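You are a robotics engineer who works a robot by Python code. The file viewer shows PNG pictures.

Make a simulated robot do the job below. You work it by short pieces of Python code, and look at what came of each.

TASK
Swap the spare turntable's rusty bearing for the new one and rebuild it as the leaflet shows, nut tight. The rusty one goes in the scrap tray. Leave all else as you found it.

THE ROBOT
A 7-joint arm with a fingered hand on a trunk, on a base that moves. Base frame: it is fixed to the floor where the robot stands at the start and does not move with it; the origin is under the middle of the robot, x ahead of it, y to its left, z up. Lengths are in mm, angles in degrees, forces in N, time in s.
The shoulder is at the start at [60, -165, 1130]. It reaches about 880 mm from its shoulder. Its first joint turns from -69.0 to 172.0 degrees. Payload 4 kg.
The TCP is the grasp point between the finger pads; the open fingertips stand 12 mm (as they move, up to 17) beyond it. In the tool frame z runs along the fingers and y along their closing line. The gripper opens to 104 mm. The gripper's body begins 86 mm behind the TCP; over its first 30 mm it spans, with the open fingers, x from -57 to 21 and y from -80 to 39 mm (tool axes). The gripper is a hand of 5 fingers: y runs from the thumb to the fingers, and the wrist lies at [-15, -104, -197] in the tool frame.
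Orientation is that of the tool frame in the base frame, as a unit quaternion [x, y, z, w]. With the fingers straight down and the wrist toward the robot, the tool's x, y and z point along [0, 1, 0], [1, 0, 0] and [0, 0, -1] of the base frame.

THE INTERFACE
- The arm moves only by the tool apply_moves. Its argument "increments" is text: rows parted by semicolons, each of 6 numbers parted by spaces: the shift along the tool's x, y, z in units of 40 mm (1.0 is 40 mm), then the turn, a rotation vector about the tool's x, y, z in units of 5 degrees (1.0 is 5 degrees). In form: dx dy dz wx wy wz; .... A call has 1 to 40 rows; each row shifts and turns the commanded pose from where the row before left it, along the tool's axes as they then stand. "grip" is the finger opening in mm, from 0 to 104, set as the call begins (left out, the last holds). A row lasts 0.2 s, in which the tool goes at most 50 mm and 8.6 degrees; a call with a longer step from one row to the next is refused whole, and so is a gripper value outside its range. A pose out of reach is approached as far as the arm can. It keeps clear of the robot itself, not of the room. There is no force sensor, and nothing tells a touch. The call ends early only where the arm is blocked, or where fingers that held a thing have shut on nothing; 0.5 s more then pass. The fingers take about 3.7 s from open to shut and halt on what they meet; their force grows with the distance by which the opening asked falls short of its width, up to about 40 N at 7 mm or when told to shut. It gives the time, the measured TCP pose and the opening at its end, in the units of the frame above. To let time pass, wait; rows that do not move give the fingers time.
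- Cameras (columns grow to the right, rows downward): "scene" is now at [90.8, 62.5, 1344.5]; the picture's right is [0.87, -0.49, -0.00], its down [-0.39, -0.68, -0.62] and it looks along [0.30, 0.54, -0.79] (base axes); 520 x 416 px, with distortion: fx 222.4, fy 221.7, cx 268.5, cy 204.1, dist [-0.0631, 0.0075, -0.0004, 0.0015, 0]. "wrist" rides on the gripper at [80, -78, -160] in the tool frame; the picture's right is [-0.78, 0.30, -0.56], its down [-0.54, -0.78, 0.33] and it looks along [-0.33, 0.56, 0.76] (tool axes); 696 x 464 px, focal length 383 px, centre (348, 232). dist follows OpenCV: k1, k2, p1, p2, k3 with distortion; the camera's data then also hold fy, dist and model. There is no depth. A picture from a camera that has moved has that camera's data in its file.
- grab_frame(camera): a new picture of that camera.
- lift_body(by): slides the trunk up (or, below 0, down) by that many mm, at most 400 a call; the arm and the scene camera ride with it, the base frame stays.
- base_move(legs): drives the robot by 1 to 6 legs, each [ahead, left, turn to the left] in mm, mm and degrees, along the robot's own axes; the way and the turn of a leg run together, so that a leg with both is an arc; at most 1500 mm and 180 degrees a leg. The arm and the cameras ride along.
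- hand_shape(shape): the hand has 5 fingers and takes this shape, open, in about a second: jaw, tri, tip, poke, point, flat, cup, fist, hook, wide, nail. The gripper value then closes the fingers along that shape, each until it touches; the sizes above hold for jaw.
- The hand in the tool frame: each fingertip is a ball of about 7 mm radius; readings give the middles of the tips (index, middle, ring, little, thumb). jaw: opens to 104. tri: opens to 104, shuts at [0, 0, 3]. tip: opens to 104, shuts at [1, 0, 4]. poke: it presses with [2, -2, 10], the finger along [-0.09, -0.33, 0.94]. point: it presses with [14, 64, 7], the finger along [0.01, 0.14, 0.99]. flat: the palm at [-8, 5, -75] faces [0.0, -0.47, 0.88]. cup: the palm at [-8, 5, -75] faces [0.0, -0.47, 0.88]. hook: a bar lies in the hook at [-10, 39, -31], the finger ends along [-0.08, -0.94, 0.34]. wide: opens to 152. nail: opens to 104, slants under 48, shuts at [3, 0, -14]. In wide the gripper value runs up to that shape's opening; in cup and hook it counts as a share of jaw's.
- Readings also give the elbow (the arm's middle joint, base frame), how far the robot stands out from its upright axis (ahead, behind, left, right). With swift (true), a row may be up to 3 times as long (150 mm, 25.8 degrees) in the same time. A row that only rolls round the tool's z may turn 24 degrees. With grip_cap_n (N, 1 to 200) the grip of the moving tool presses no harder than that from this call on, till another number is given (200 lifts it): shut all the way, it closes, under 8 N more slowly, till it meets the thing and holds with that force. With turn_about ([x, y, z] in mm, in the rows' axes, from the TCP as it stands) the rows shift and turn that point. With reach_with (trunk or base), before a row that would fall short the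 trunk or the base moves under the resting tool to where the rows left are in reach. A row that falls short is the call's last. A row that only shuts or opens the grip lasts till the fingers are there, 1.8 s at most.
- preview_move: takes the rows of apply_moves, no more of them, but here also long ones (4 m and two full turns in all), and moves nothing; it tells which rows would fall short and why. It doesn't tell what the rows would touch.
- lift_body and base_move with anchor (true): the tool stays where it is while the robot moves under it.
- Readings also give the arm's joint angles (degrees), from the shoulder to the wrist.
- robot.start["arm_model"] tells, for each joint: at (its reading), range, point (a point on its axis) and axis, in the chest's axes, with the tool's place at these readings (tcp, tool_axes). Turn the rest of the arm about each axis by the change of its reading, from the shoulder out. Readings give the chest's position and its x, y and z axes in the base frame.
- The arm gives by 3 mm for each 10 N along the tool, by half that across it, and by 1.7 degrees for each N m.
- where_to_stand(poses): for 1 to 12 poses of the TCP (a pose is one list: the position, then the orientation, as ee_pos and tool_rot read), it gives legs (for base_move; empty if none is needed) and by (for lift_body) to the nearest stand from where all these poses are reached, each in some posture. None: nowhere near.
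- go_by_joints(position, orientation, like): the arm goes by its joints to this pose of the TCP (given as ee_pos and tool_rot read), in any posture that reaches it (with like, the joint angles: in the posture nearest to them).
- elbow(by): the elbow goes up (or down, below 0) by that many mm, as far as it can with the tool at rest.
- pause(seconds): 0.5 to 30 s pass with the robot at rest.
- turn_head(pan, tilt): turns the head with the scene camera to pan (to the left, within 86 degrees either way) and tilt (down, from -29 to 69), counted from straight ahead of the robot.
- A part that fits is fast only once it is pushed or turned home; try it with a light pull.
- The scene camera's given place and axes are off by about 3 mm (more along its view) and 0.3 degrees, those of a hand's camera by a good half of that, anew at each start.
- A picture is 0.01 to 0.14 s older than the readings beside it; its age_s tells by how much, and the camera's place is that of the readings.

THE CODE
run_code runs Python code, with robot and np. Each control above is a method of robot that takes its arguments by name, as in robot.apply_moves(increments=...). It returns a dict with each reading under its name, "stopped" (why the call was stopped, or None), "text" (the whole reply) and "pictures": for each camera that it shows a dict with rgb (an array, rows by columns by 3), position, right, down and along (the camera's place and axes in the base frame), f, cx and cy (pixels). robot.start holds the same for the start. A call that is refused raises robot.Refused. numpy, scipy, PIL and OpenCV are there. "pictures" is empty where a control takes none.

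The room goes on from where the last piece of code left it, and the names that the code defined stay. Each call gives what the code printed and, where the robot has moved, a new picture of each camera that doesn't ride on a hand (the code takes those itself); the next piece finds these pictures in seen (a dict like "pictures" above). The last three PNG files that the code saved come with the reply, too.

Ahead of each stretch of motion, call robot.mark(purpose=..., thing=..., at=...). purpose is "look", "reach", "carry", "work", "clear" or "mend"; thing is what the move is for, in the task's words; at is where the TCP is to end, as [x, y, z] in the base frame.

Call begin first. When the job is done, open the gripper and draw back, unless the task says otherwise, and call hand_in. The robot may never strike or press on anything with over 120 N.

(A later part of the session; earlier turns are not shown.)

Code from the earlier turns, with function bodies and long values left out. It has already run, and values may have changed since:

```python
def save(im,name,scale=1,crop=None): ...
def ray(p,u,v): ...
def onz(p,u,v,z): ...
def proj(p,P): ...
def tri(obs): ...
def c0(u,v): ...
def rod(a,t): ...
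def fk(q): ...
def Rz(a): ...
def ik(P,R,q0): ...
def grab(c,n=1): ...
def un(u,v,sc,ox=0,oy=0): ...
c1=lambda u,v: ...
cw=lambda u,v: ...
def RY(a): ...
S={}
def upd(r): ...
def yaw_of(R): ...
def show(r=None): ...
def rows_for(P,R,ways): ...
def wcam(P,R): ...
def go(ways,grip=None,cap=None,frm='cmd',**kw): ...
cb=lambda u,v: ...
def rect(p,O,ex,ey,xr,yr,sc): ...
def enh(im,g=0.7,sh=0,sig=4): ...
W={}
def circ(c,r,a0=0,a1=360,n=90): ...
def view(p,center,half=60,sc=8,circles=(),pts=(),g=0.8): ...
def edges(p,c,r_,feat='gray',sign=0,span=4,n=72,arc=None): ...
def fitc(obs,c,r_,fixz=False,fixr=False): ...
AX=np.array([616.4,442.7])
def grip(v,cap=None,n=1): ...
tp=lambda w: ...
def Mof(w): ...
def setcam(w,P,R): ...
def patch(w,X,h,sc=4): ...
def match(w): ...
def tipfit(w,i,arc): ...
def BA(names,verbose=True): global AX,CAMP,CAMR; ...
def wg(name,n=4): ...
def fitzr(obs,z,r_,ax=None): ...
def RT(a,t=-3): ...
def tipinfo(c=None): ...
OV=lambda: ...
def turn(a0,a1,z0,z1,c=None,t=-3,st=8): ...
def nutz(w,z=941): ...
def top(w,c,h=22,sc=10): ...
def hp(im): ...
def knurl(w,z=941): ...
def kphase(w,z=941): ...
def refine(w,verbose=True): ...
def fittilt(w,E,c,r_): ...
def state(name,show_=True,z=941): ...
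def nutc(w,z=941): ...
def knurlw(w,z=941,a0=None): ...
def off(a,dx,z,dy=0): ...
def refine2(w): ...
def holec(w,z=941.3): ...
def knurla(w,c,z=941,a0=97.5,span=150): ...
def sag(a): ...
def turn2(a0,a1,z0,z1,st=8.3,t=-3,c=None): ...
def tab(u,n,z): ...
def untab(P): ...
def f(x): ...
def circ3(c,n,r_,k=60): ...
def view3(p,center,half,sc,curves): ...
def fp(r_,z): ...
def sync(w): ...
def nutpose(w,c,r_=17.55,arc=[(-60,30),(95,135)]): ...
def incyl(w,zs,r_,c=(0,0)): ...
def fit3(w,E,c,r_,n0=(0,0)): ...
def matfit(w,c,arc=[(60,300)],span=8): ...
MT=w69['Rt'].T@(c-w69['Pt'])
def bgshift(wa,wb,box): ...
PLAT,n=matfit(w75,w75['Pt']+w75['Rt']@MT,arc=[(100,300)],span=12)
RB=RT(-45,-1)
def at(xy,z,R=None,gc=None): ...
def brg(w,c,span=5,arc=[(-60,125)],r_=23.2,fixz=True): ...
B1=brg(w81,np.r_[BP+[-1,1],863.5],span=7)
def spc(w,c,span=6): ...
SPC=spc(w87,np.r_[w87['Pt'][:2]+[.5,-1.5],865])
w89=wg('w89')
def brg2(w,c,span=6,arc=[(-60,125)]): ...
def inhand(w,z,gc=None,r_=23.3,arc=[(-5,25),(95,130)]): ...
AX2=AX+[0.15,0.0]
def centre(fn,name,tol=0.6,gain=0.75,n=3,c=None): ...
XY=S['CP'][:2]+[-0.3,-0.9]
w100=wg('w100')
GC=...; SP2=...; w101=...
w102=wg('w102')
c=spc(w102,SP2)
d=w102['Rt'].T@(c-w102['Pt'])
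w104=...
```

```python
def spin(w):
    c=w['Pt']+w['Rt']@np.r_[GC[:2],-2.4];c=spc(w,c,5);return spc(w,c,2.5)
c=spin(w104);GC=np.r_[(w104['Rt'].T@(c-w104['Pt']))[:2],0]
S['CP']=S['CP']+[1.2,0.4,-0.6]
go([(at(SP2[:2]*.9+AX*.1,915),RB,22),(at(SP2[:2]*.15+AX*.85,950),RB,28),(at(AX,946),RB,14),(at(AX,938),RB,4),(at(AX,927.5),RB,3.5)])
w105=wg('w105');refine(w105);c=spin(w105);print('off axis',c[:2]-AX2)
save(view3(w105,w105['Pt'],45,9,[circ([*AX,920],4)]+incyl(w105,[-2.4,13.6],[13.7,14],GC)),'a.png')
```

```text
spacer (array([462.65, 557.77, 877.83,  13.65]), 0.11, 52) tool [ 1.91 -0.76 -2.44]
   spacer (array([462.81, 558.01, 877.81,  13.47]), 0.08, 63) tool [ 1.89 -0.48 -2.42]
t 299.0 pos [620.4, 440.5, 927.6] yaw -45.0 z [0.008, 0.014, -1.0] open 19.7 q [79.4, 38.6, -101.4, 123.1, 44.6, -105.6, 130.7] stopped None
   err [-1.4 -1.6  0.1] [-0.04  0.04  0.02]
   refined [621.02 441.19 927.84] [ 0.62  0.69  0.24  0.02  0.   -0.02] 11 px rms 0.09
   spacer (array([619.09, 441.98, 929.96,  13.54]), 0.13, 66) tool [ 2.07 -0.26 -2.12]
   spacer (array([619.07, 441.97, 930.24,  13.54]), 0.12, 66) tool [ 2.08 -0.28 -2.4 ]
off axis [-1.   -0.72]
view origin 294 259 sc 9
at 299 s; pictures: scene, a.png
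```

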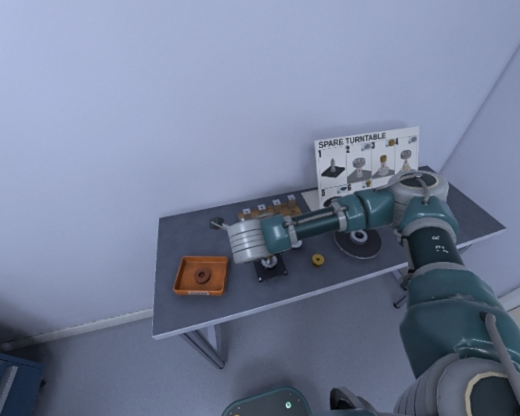

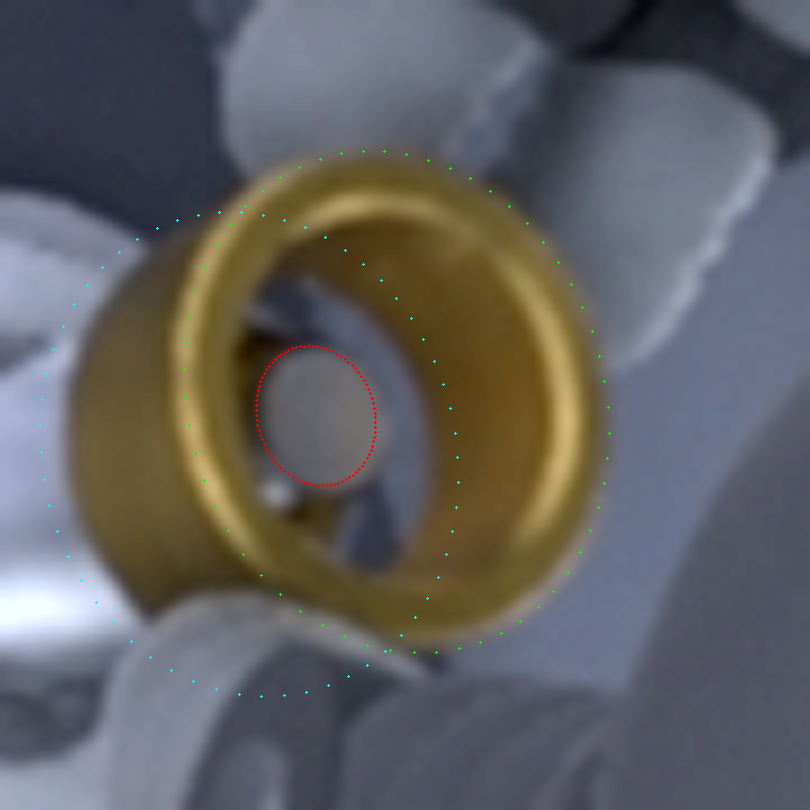

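```python
import inspect
w=wg('sp5');refine(w);c=spin(w);print(c[:2]-AX2)
save(view3(w,c,90,5,incyl(w,[-2.4,13.6],[13.7,13.7],GC[:2])+[circ([*AX,910.3],8),circ([*AX,908.3],10),circ([*AX,881],23.3)]),'a.png')
save(enh(w['rgb'],.8),'b.png',1.5)
```

```text
refined [621.03 441.19 927.84] [ 0.63  0.69  0.24  0.02  0.   -0.02] 11 px rms 0.09
   spacer (array([619.08, 441.94, 930.22,  13.53]), 0.13, 66) tool [ 2.06 -0.3  -2.38]
   spacer (array([619.07, 441.93, 929.69,  13.53]), 0.13, 66) tool [ 2.07 -0.32 -1.85]
[-1.   -0.76]
view origin 248 212 sc 5
at 299 s; pictures: a.png, b.png
```

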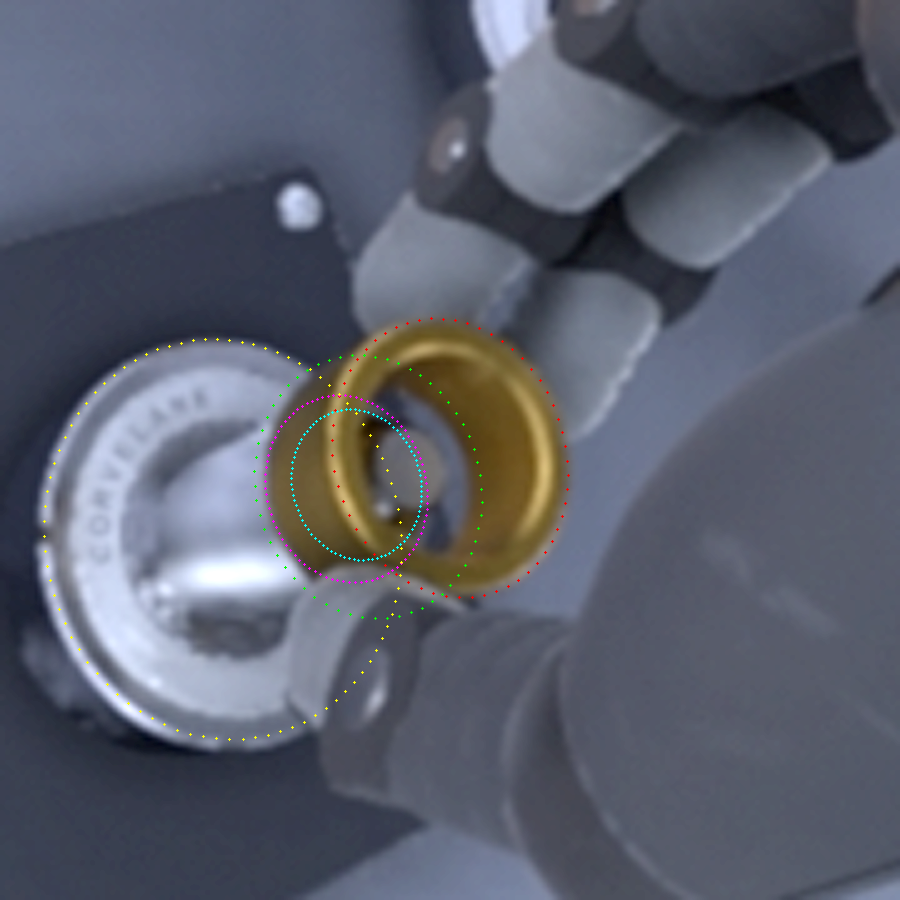

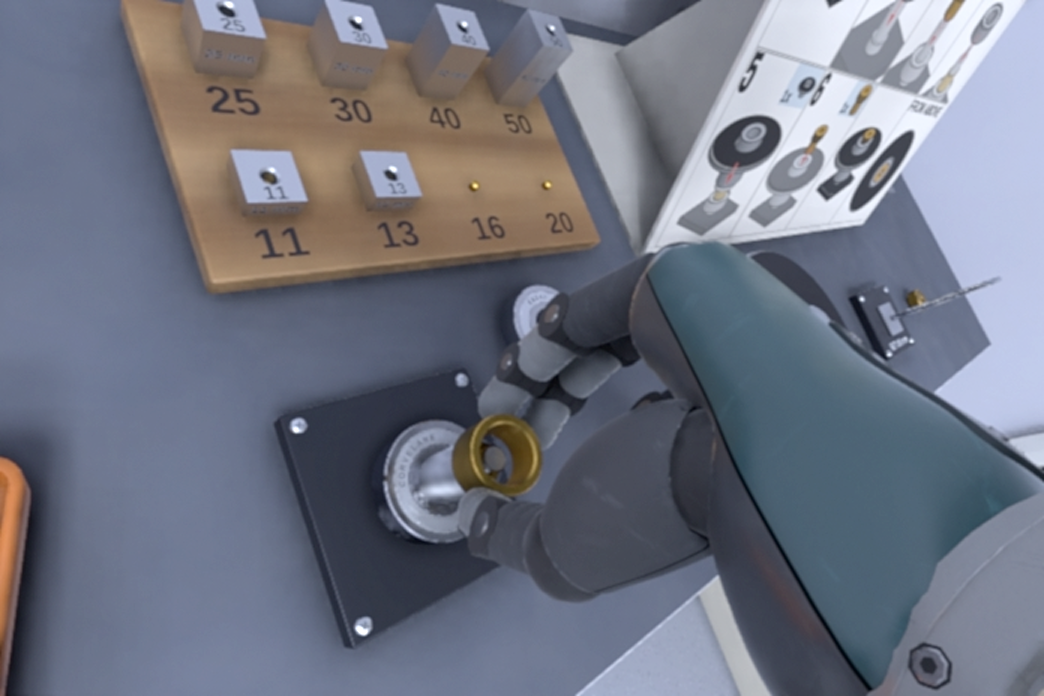

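```python
robot.mark(purpose='carry',thing='spacer',at=[621.7,442,894.5])
P=S['CP']+[.6,.8,0]
go([(P+[0,0,-1.5],RB,1.2),(P+[0,0,-8.5],RB,1.2)])
w=wg('sp6');refine(w);c=spin(w);print(c[:2]-AX2,w['tips'])
save(view3(w,c,90,5,incyl(w,[-2.4,13.6],[13.7,13.7],GC[:2])+[circ([*AX,910.3],8),circ([*AX,908.3],10),circ([*AX,881],23.3)]),'a.png')
```

```text
t 300.9 pos [620.2, 443.0, 917.7] yaw -45.0 z [0.01, 0.014, -1.0] open 20.2 q [78.4, 38.5, -102.0, 122.1, 43.3, -104.6, 130.6] stopped None
   err [-2.2  0.1 -1.3] [-0.07 -0.07  0.02]
   refined [621.34 442.77 917.71] [ 1.14 -0.23  0.01 -0.05  0.04 -0.05] 10 px rms 0.11
   spacer (array([619.64, 443.  , 920.1 ,  13.57]), 0.09, 66) tool [ 1.58 -0.63 -2.4 ]
   spacer (array([619.65, 443.01, 920.1 ,  13.58]), 0.1, 66) tool [ 1.58 -0.61 -2.4 ]
[-0.42  0.32] [[  8.4  15.4   3.5]
 [ -7.8  15.    3.7]
 [-25.5  -5.  -61.9]
 [-36.9  -7.3 -67.5]
 [  0.  -20.3   2.5]]
view origin 249 213 sc 5
at 301 s; pictures: scene, a.png
```

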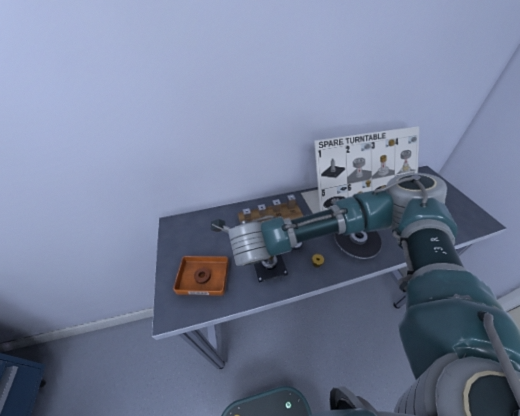

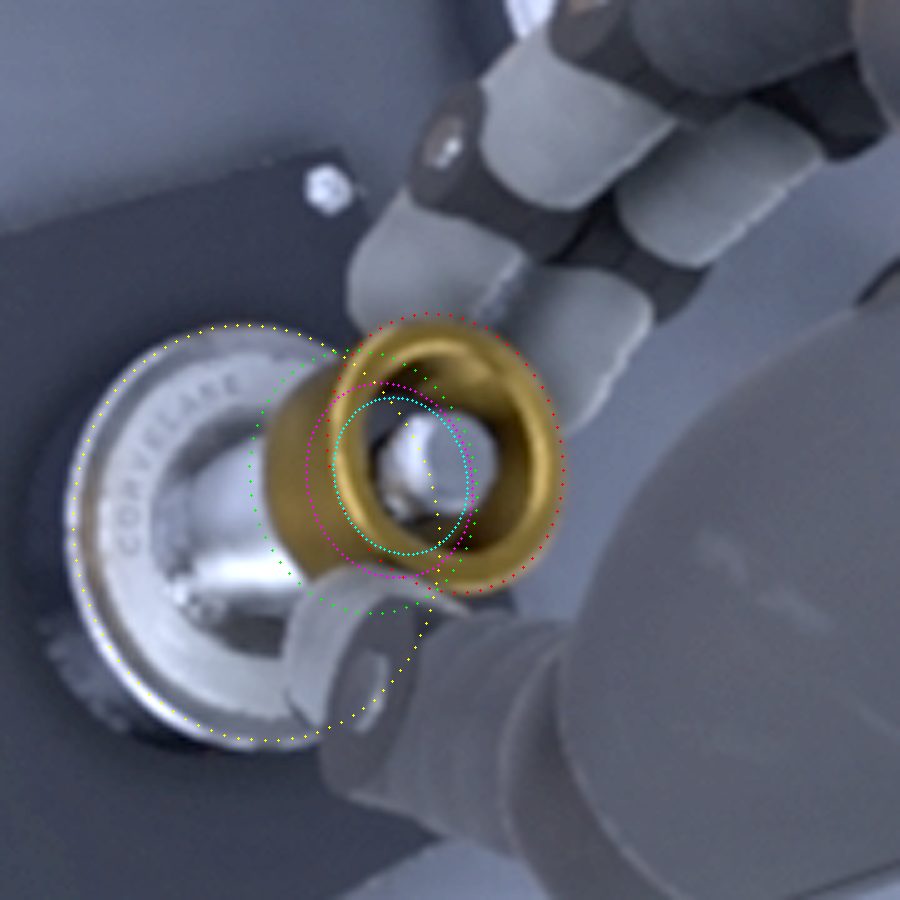

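```python
P=S['CP'].copy()
go([(P+[0,0,-19],RB,3.5),(P+[0,0,-24],RB,1.5)])
w=wg('sp7');refine(w);c=spin(w);print(c[:2]-AX2,w['tips'])
save(view3(w,c,90,5,[circ([*AX,897],13.6),circ([*AX,881],13.6),circ([*AX,910.3],8),circ([*AX,908.3],10),circ([*AX,881],23.3)]),'a.png')
```

```text
t 303.1 pos [622.2, 443.1, 894.1] yaw -45.0 z [0.008, 0.014, -1.0] open 19.7 q [75.8, 38.1, -103.3, 120.4, 40.3, -102.9, 131.3] stopped None
   err [-0.2  0.2 -0.9] [-0.04  0.04  0.02]
   refined [621.65 442.52 894.55] [-0.55 -0.58  0.45  0.02 -0.01 -0.03] 9 px rms 0.12
   spacer (array([619.6 , 442.81, 897.23,  13.51]), 0.15, 35) tool [ 1.92 -0.74 -2.69]
   spacer (array([ 619.79,  442.84, -279.78,   13.49]), 0.16, 33) tool [   1.4   -20.47 1174.15]
[-0.28  0.15] [[  8.4  15.4   3.5]
 [ -7.8  15.    3.7]
 [-25.5  -5.  -61.9]
 [-36.9  -7.3 -67.5]
 [  0.  -20.3   2.5]]
view origin 249 213 sc 5
at 303 s; pictures: scene, a.png
```

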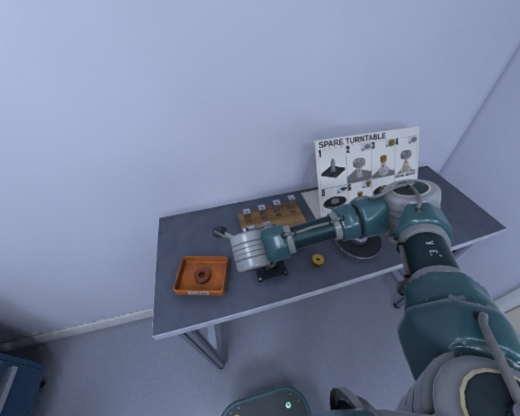

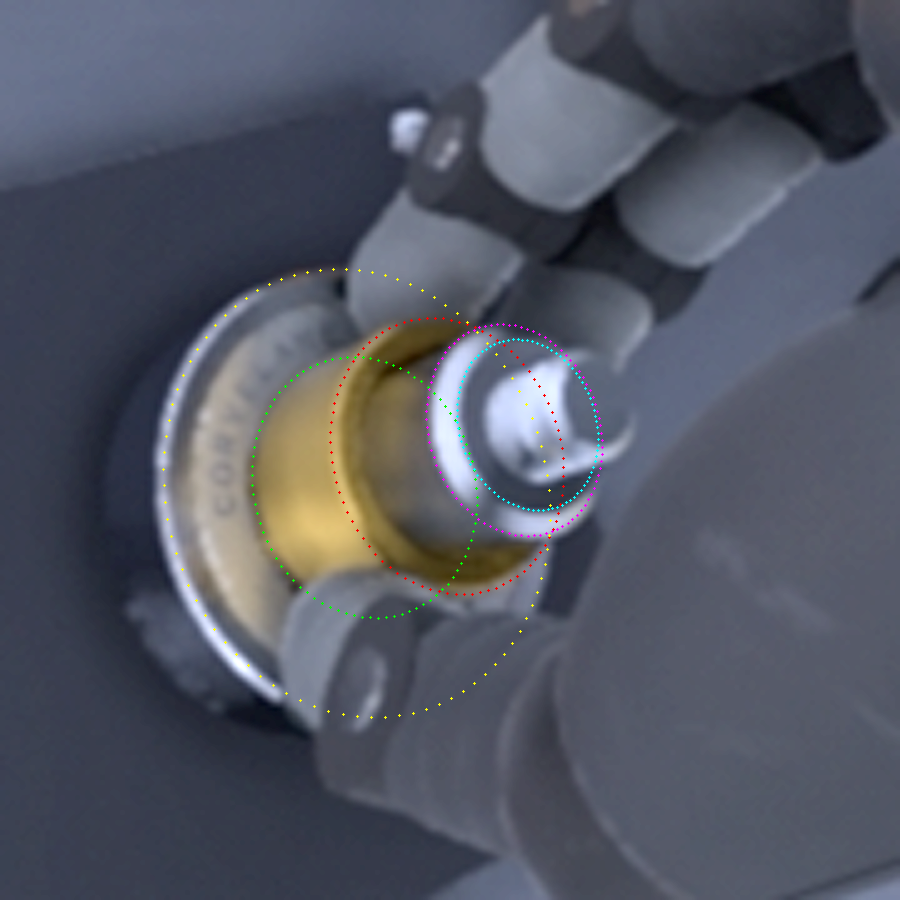

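```python
robot.mark(purpose='clear',thing='spacer',at=[621.5,442.5,940])
grip(36,12)
GC=np.array([0.8,-1.3,0])
print(B1)
robot.mark(purpose='reach',thing='good upper bearing',at=[float(B1[0]),float(B1[1]),862])
P=S['CP'].copy();P[2]=940
go([(P,RB,12),(at([665,485],938),RB,22),(at(B1,905),RB,18),(at(B1,890),RB,8)],grip=56)
w=wg('ub0');refine(w);c=brg2(w,np.r_[B1[:2],863])
save(view3(w,c,110,4,[circ(c,23.3)]),'a.png');save(enh(w['rgb'],.8),'b.png',1.5)
```

```text
t 304.6 pos [621.0, 441.6, 892.5] yaw -45.0 z [0.01, 0.014, -1.0] open 36.4 q [75.7, 38.1, -103.4, 120.3, 40.2, -102.8, 131.2] stopped None
   tips [[9.5, 24.7, 4.2], [-7.9, 24.4, 4.0], [-24.9, -6.5, -55.6], [-36.8, -7.3, -62.8], [-0.5, -26.8, 3.6]] err [-1.4 -1.3 -2.5]
[704.02 524.19 863.5 ]
t 307.7 pos [703.9, 524.9, 890.1] yaw -45.0 z [0.008, 0.014, -1.0] open 53.7 q [78.6, 50.9, -104.5, 112.6, 38.3, -87.5, 117.1] stopped None
   err [-1.5 -0.   0.1] [-0.04  0.04  0.02]
   refined [704.07 525.04 888.78] [ 0.17  0.14 -1.32 -0.03 -0.08 -0.04] 8 px rms 0.08
   bearing [703.95 521.34 863.  ] (0.34, 46) tool [-1.74 -3.68 25.72]
view origin 204 211 sc 4
at 308 s; pictures: scene, a.png, b.png
```

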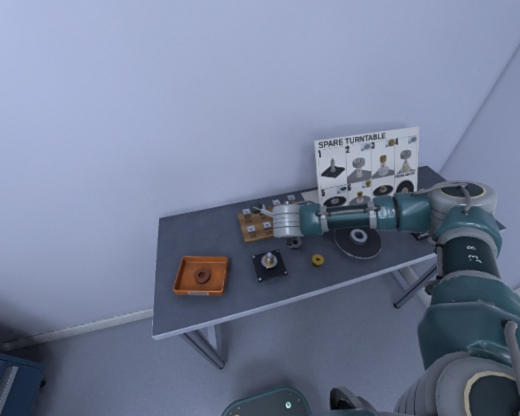

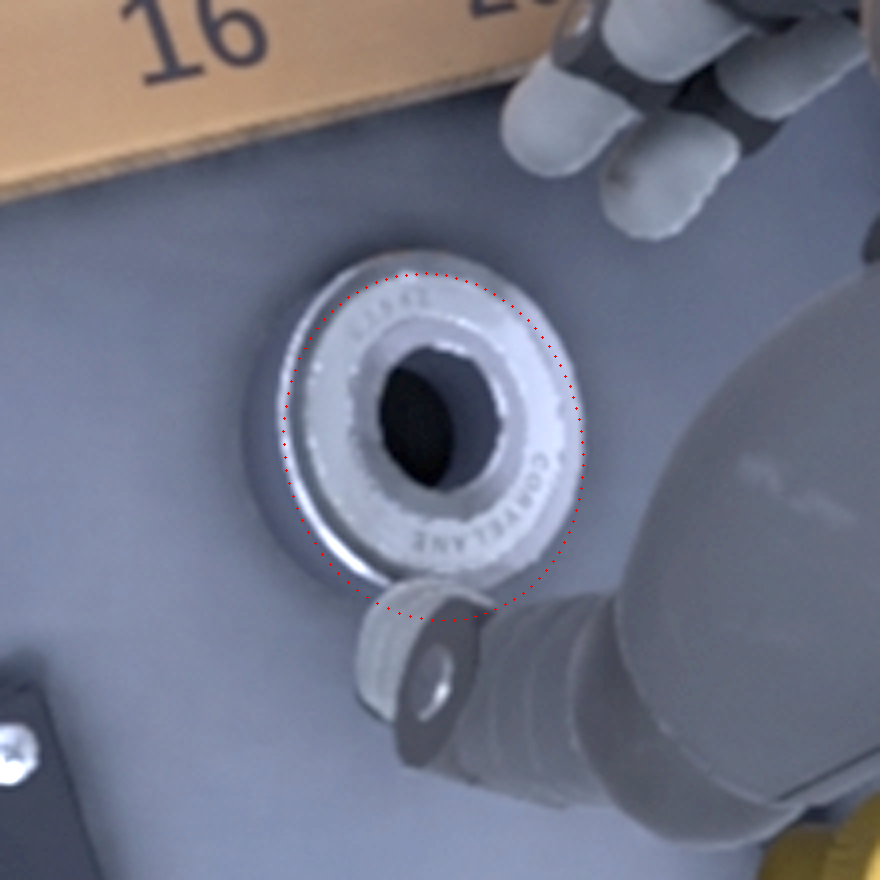

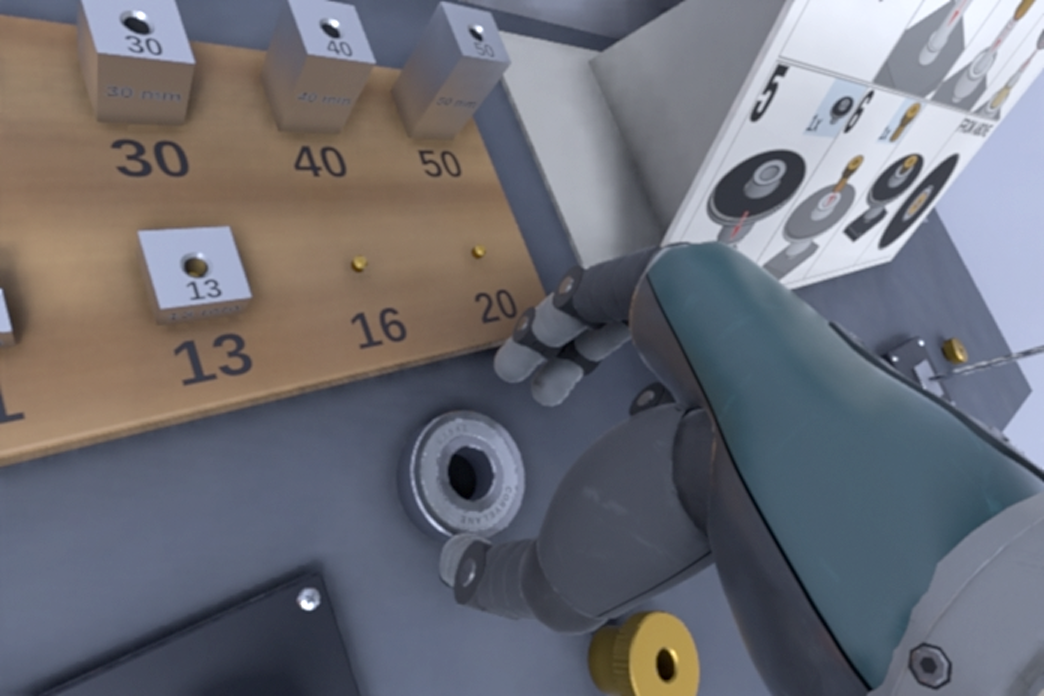

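```python
c=brg2(w,np.r_[B1[:2],863],2.5,[(-70,20),(95,150)])
save(view3(w,c,70,6,[circ(c,23.3),circ(c,10.3),circ([*B1[:2],863],23.3),circ(c-[0,0,14],23.3)]),'a.png');print(w['tips'])
```

```text
bearing [704.35 524.85 863.  ] (0.18, 49) tool [-0.3  -0.45 25.78]
view origin 244 244 sc 6
[[  8.8  34.6   3.5]
 [ -7.7  34.6   3.9]
 [-24.9  -6.5 -55.6]
 [-36.2  -7.3 -62. ]
 [ -0.6 -34.6   2.8]]
at 308 s; pictures: a.png
```

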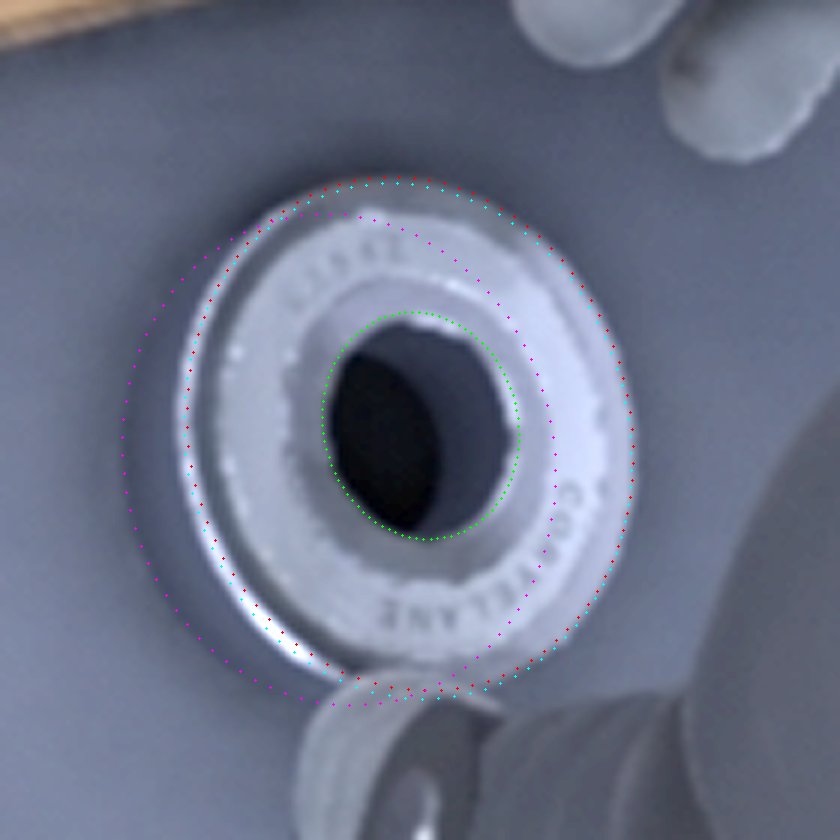

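```python
B1=c.copy();sync(w)
go([(at(B1,870,gc=(0.8,-.5)),RB,7),(at(B1,862.3,gc=(0.8,-.5)),RB,3)])
w=wg('ub1');refine(w);c=brg2(w,B1,2.5,[(-5,25),(95,130)])
save(view3(w,c,90,5,[circ(B1,23.3),circ(B1,10.3)]),'a.png');print(w['tips'])
```

```text
t 309.2 pos [705.4, 525.5, 863.9] yaw -45.0 z [0.01, 0.014, -1.0] open 53.7 q [75.6, 50.0, -105.2, 110.1, 35.6, -85.3, 118.2] stopped None
   err [0.1 0.6 1.6] [-0.07 -0.07  0.02]
   refined [706.26 526.13 862.23] [ 0.86  0.63 -1.67 -0.03 -0.04 -0.06] 7 px rms 0.09
   bearing [704.11 525.16 863.  ] (0.07, 24) tool [ 1.36 -1.91 -0.8 ]
view origin 247 216 sc 5
[[  8.8  34.6   3.5]
 [ -7.7  34.6   3.9]
 [-24.9  -6.5 -55.6]
 [-36.2  -7.3 -62. ]
 [ -0.6 -34.6   2.8]]
at 309 s; pictures: scene, a.png
```

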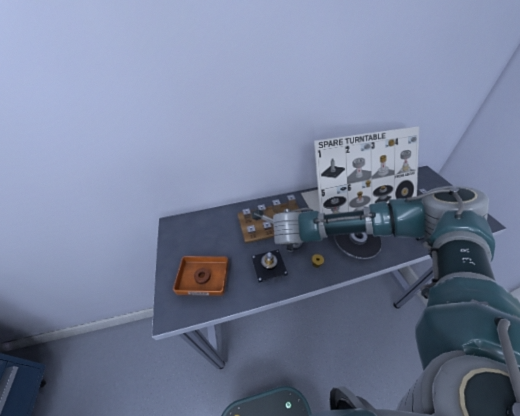

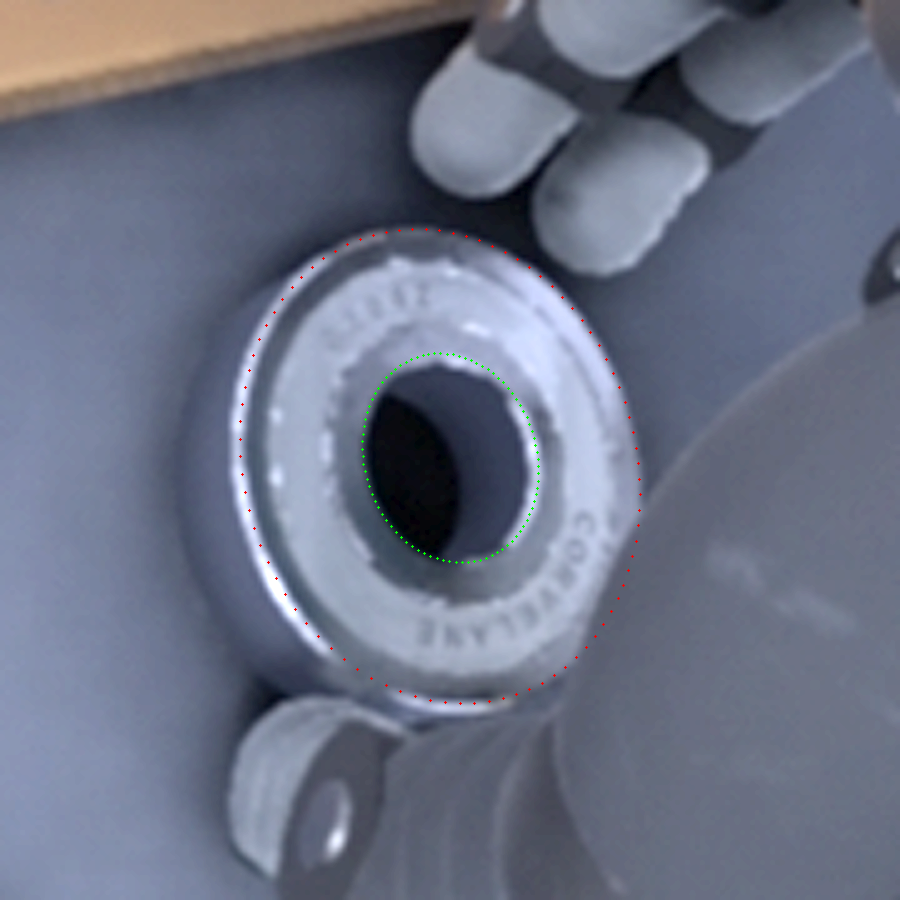

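```python
grip(0,6)
w=wg('ub2');refine(w);c=inhand(w,-1)
save(view3(w,c,90,5,[circ(c,23.3),circ(c,10.3)]),'a.png')
```

```text
t 310.7 pos [705.4, 525.5, 863.8] yaw -45.0 z [0.009, 0.012, -1.0] open 40.5 q [75.6, 50.0, -105.2, 110.0, 35.6, -85.3, 118.2] stopped None
   tips [[8.6, 25.4, 3.7], [-9.1, 25.9, 4.1], [-24.1, -6.7, -59.6], [-36.4, -7.4, -67.2], [0.0, -31.0, 3.2]] err [0.1 0.6 1.5]
   refined [706.31 526.11 862.3 ] [ 0.91  0.61 -1.5   0.06 -0.05 -0.08] 7 px rms 0.09
   bearing [705.18 526.34 863.27] (0.08, 19) tool [ 1.09 -0.36 -0.99]
view origin 248 214 sc 5
at 311 s; pictures: scene, a.png
```

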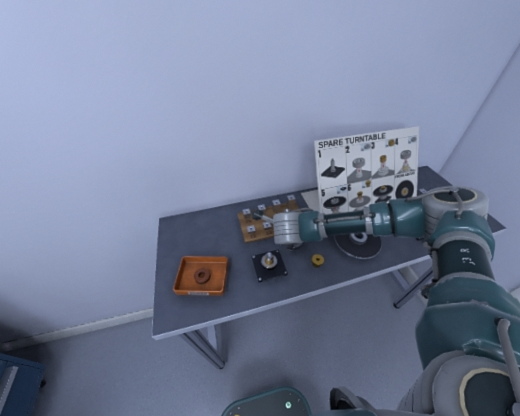

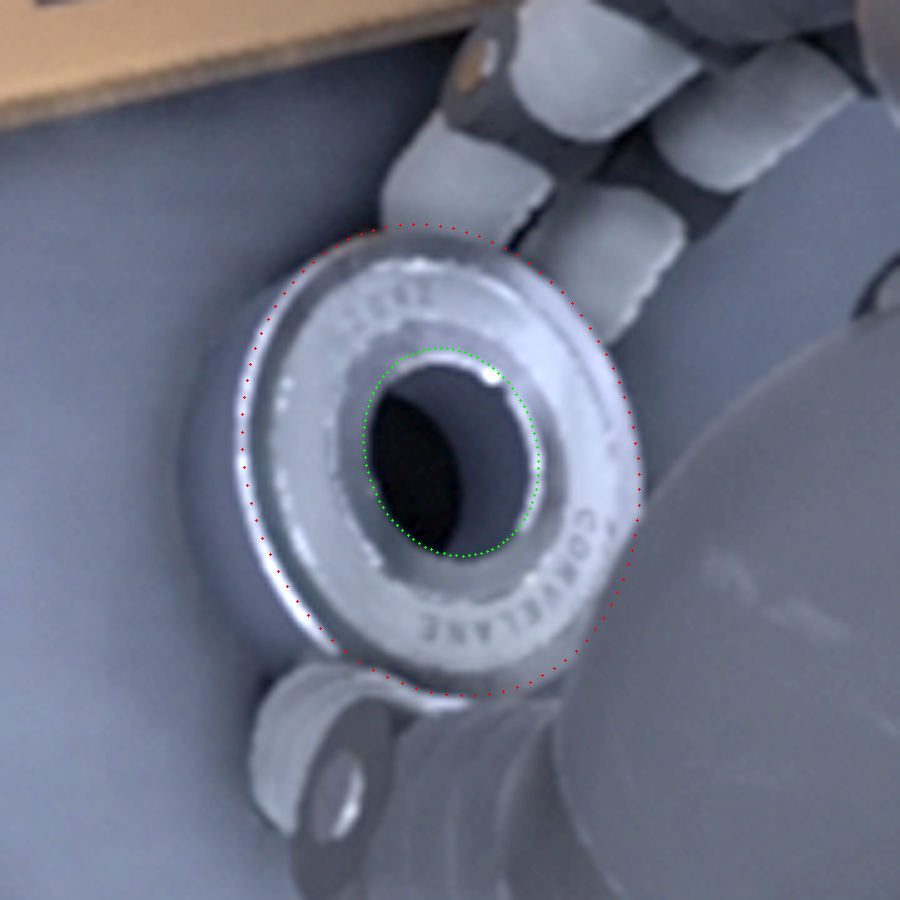

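```python
GC=np.array([0.9,-1.0,0]);sync(w)
robot.mark(purpose='carry',thing='good upper bearing',at=[621.4,442.8,910])
P=S['CP'].copy()
go([(P+[0,0,16],RB,6),(P+[-8,-8,60],RB,14),(at([660,482],944),RB,18),(at(AX2+[6,6],944),RB,16),(at(AX2,939),RB,5)])
w=wg('ub3');refine(w);c=inhand(w,-1);print('off',c[:2]-AX2)
save(view3(w,c,90,5,[circ(c,23.3),circ(c,10.3),circ([*AX,920],5),circ([*AX,897],13.6)]),'a.png')
```

```text
t 314.4 pos [620.3, 440.7, 937.9] yaw -45.0 z [0.012, 0.013, -1.0] open 40.4 q [80.6, 38.7, -100.9, 123.7, 46.0, -106.2, 130.5] stopped None
   err [-1.  -2.4 -1.1] [-0.1  -0.18  0.02]
   refined [620.78 441.4  938.64] [ 0.48  0.7   0.74  0.08  0.15 -0.02] 12 px rms 0.09
   bearing [619.33 441.77 939.62] (0.11, 18) tool [ 1.43 -0.4  -0.99]
off [-0.74 -0.92]
view origin 248 213 sc 5
at 314 s; pictures: scene, a.png
```

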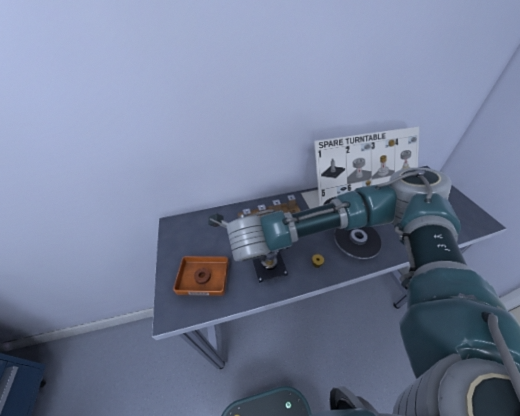

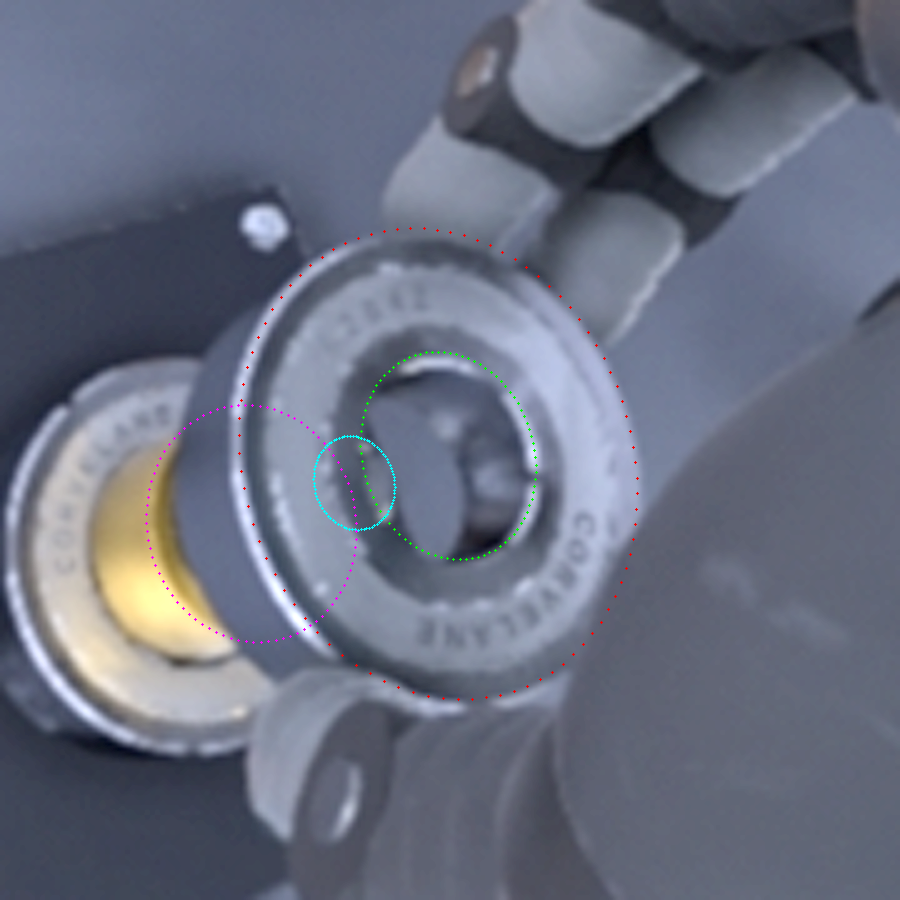

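```python
P=S['CP']+[.4,.6,0]
go([(P+[0,0,-12],RB,3)])
w=wg('ub4');refine(w);c=inhand(w,-1,arc=[(-30,25),(95,130)]);print('off',c[:2]-AX2)
c2=w['Pt']+w['Rt']@np.r_[GC[:2],-1];print(c2[:2]-AX2)
save(view3(w,c,90,5,[circ(c2,23.3),circ(c2,10.3),circ([*AX,920],5),circ([*AX,897],13.6)]),'a.png')
```

```text
t 315.9 pos [619.8, 442.7, 927.6] yaw -45.0 z [0.012, 0.013, -1.0] open 40.4 q [79.3, 38.5, -101.6, 122.8, 44.4, -105.3, 130.8] stopped None
   err [-1.9 -1.   0.6] [-0.1  -0.18  0.02]
   refined [620.61 441.73 926.97] [ 0.81 -0.97 -0.63 -0.02  0.14 -0.05] 12 px rms 0.11
   bearing [619.25 442.15 927.95] (0.16, 26) tool [ 1.38 -0.31 -0.99]
off [-0.82 -0.54]
[-0.75 -1.38]
view origin 248 213 sc 5
at 316 s; pictures: scene, a.png
```

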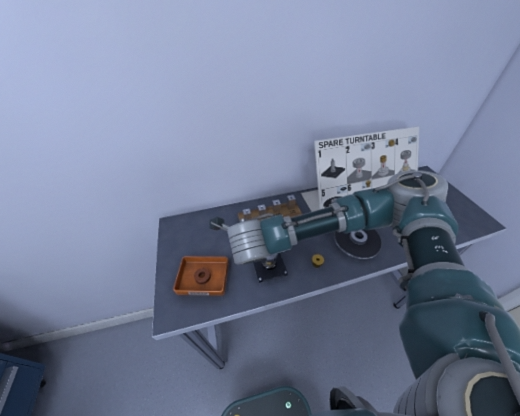

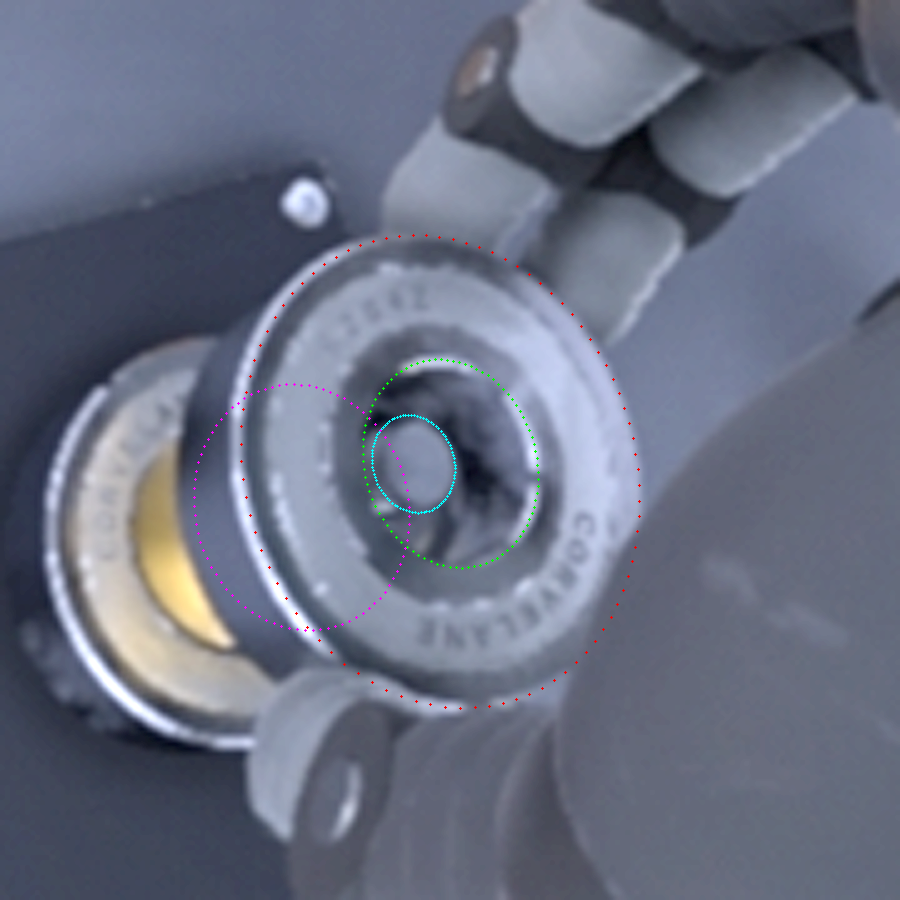

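```python
P=S['CP']+[.8,1.0,0]
go([(P+[0,0,-1],RB,1.2),(P+[0,0,-8.5],RB,1.2)])
w=wg('ub5');refine(w);c=inhand(w,-1,arc=[(-30,25),(95,130)]);print('off',c[:2]-AX2,w['tips'])
c2=w['Pt']+w['Rt']@np.r_[GC[:2],-1];print(c2[:2]-AX2)
save(view3(w,c,90,5,[circ(c2,23.3),circ(c2,10.3),circ([*AX,920],5),circ([*AX,897],13.6)]),'a.png')
```

```text
t 318.0 pos [621.7, 443.3, 917.4] yaw -45.0 z [0.009, 0.012, -1.0] open 40.1 q [78.5, 38.8, -102.1, 122.2, 43.3, -104.3, 130.6] stopped None
   err [-0.8 -1.4 -1.1] [-0.18 -0.04  0.02]
   refined [622.21 443.29 918.32] [ 0.51 -0.01  0.92  0.03  0.08 -0.02] 10 px rms 0.11
   bearing [619.59 442.98 919.31] (0.11, 26) tool [ 2.1  -1.58 -1.01]
off [-0.48  0.29] [[  8.7  24.9   4.4]
 [ -8.3  24.6   4.1]
 [-25.2  -4.9 -65.6]
 [-36.5  -5.9 -70.4]
 [  1.1 -30.8   2.9]]
[0.85 0.18]
view origin 246 215 sc 5
at 318 s; pictures: scene, a.png
```

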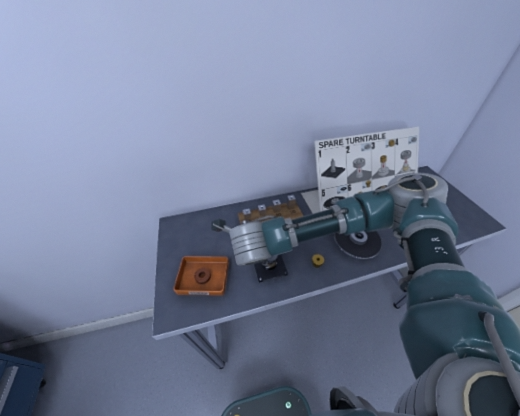

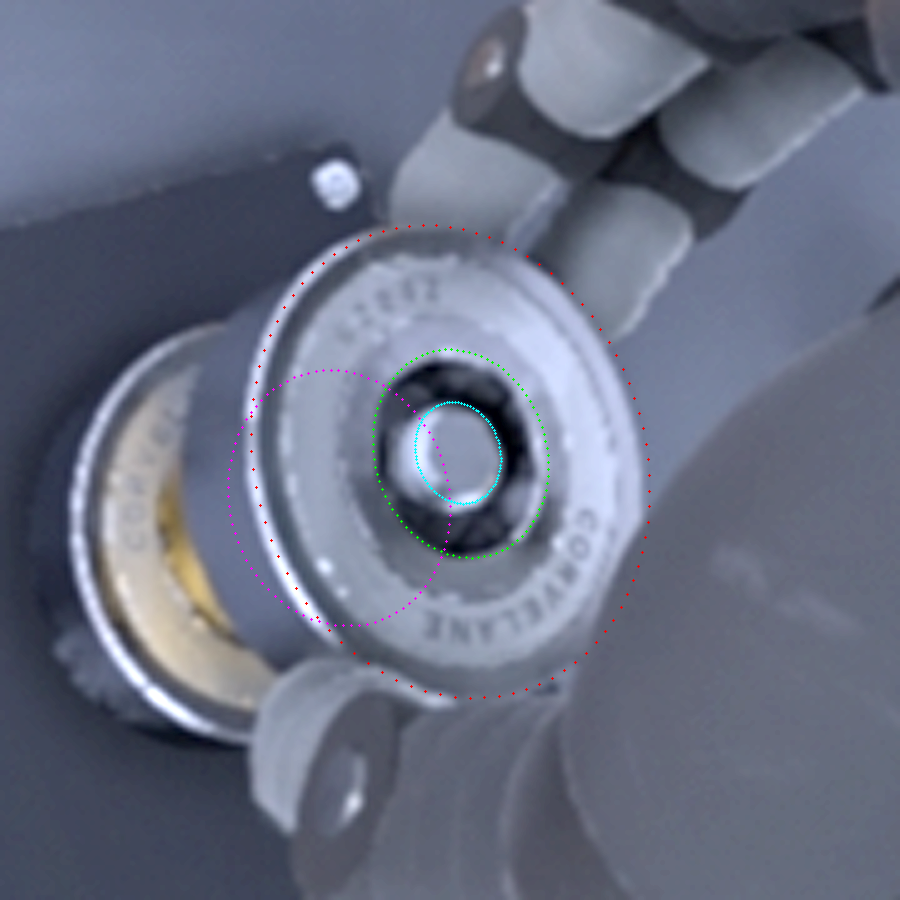

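```python
P=S['CP']+[-.6,0,0]
go([(P+[0,0,-9.8],RB,1.8)])
w=wg('ub6');refine(w);c=inhand(w,-1,arc=[(-30,25),(95,130)]);print('off',c[:2]-AX2,w['tips'])
save(view3(w,c,90,5,[circ([*AX,911],23.3),circ([*AX,911],10.3),circ([*AX,920],5),circ([*AX,897],23.3),circ([*AX,881],23.3)]),'a.png')
```

```text
t 319.5 pos [619.5, 444.3, 909.6] yaw -45.1 z [0.009, 0.016, -1.0] open 40.5 q [77.4, 38.2, -102.6, 121.2, 42.1, -103.8, 130.9] stopped None
   err [-2.4 -0.4  0.9] [ 0.07  0.02 -0.09]
   refined [621.12 443.59 909.21] [ 1.62 -0.71 -0.39 -0.03 -0.01  0.01] 9 px rms 0.06
   bearing [620.61 443.73 910.19] (0.16, 26) tool [ 0.51 -0.12 -0.98]
off [0.54 1.04] [[  8.7  24.9   4.4]
 [-10.1  24.9   2.8]
 [-25.2  -4.9 -65.6]
 [-36.5  -5.9 -70.4]
 [ -1.4 -31.    3.5]]
view origin 249 214 sc 5
at 320 s; pictures: scene, a.png
```

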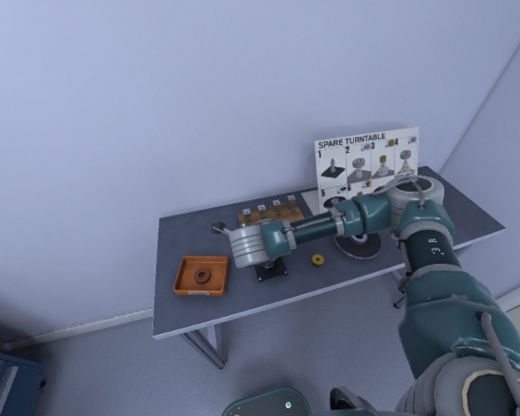

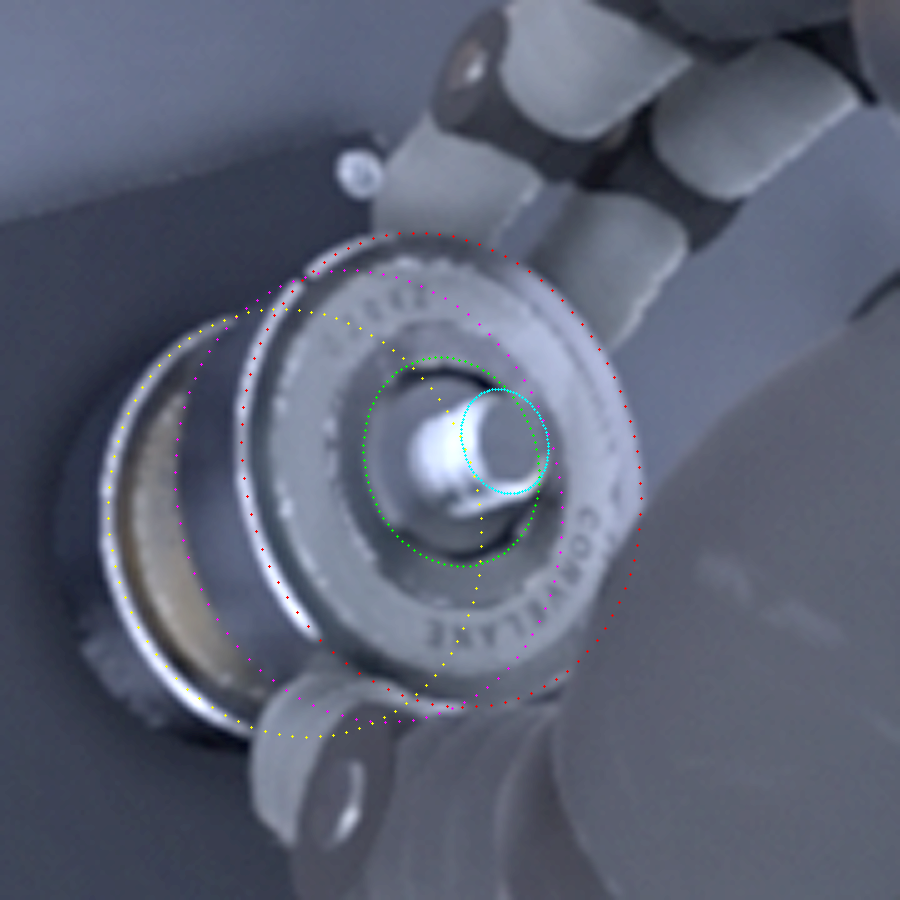

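```python
robot.mark(purpose='clear',thing='good upper bearing',at=[621.5,443.5,950])
grip(58,12)
P=S['CP'].copy();P[2]=950
go([(P,RB,12)])
w=wg('ub7');refine(w)
save(view3(w,[*AX,900],90,5,[circ([*AX,911],23.3),circ([*AX,911],10.3),circ([*AX,920],5),circ([*AX,897],23.3),circ([*AX,881],23.3)]),'a.png')
print(PLAT,[k for k in W]);
try: print(MT)
except Exception as e: print(e)
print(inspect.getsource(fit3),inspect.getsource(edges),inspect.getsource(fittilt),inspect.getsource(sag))
```

```text
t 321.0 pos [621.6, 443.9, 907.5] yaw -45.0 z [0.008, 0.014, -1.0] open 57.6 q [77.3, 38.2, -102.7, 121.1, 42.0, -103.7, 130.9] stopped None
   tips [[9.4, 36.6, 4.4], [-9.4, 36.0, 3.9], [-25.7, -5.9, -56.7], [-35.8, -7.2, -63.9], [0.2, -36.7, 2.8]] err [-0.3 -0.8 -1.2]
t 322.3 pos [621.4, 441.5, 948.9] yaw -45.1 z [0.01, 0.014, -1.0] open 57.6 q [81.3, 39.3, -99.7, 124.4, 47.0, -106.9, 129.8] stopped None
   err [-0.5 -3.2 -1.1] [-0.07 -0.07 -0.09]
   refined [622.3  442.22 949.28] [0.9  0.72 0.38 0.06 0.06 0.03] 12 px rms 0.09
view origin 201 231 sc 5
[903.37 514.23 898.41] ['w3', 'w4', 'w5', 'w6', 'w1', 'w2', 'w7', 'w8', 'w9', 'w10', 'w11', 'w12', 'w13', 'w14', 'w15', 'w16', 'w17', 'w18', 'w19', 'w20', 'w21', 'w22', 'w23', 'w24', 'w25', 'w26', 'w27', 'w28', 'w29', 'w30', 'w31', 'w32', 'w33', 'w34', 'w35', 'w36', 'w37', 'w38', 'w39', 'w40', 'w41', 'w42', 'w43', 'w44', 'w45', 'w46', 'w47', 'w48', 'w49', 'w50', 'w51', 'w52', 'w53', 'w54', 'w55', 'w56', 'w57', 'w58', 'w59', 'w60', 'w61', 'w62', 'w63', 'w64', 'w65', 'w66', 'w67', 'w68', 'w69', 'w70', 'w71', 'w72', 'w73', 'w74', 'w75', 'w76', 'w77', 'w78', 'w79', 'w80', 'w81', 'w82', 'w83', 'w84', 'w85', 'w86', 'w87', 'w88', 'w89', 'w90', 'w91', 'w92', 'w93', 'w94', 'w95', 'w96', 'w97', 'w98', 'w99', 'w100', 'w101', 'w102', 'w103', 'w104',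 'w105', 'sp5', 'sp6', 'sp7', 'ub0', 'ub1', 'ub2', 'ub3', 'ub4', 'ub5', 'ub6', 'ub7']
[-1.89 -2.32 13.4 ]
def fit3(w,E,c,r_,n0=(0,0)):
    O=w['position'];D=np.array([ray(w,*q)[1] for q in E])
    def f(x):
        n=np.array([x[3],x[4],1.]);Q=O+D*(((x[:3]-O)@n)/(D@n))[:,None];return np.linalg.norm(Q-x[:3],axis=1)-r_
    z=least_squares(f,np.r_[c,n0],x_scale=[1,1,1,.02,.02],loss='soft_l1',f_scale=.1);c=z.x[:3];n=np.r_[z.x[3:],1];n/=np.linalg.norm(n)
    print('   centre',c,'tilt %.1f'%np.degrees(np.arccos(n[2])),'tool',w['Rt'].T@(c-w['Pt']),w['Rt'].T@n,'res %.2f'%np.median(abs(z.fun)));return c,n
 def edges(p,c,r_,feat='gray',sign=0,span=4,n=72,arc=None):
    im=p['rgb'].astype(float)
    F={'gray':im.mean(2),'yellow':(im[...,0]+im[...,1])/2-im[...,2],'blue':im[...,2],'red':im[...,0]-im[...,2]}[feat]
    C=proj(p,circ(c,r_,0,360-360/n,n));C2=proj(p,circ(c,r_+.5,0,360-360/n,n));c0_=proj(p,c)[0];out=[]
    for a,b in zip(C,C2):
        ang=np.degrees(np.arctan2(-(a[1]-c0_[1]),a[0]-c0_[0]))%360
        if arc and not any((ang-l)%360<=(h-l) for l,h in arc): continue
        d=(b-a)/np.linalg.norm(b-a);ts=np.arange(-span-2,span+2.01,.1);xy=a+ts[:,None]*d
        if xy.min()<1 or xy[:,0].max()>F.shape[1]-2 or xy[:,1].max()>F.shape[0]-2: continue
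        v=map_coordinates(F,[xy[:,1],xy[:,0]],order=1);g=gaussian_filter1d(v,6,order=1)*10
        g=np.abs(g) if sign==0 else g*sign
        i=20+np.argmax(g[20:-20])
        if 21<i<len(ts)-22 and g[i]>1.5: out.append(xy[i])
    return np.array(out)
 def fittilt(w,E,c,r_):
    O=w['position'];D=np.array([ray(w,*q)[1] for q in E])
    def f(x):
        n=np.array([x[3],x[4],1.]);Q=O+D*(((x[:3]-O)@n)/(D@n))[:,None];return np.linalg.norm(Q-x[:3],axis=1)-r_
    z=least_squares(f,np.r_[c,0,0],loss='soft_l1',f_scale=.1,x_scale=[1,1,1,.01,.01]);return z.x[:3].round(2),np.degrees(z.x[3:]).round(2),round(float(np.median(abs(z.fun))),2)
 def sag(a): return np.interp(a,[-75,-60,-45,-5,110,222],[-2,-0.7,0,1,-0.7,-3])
at 322 s; pictures: scene, a.png
```

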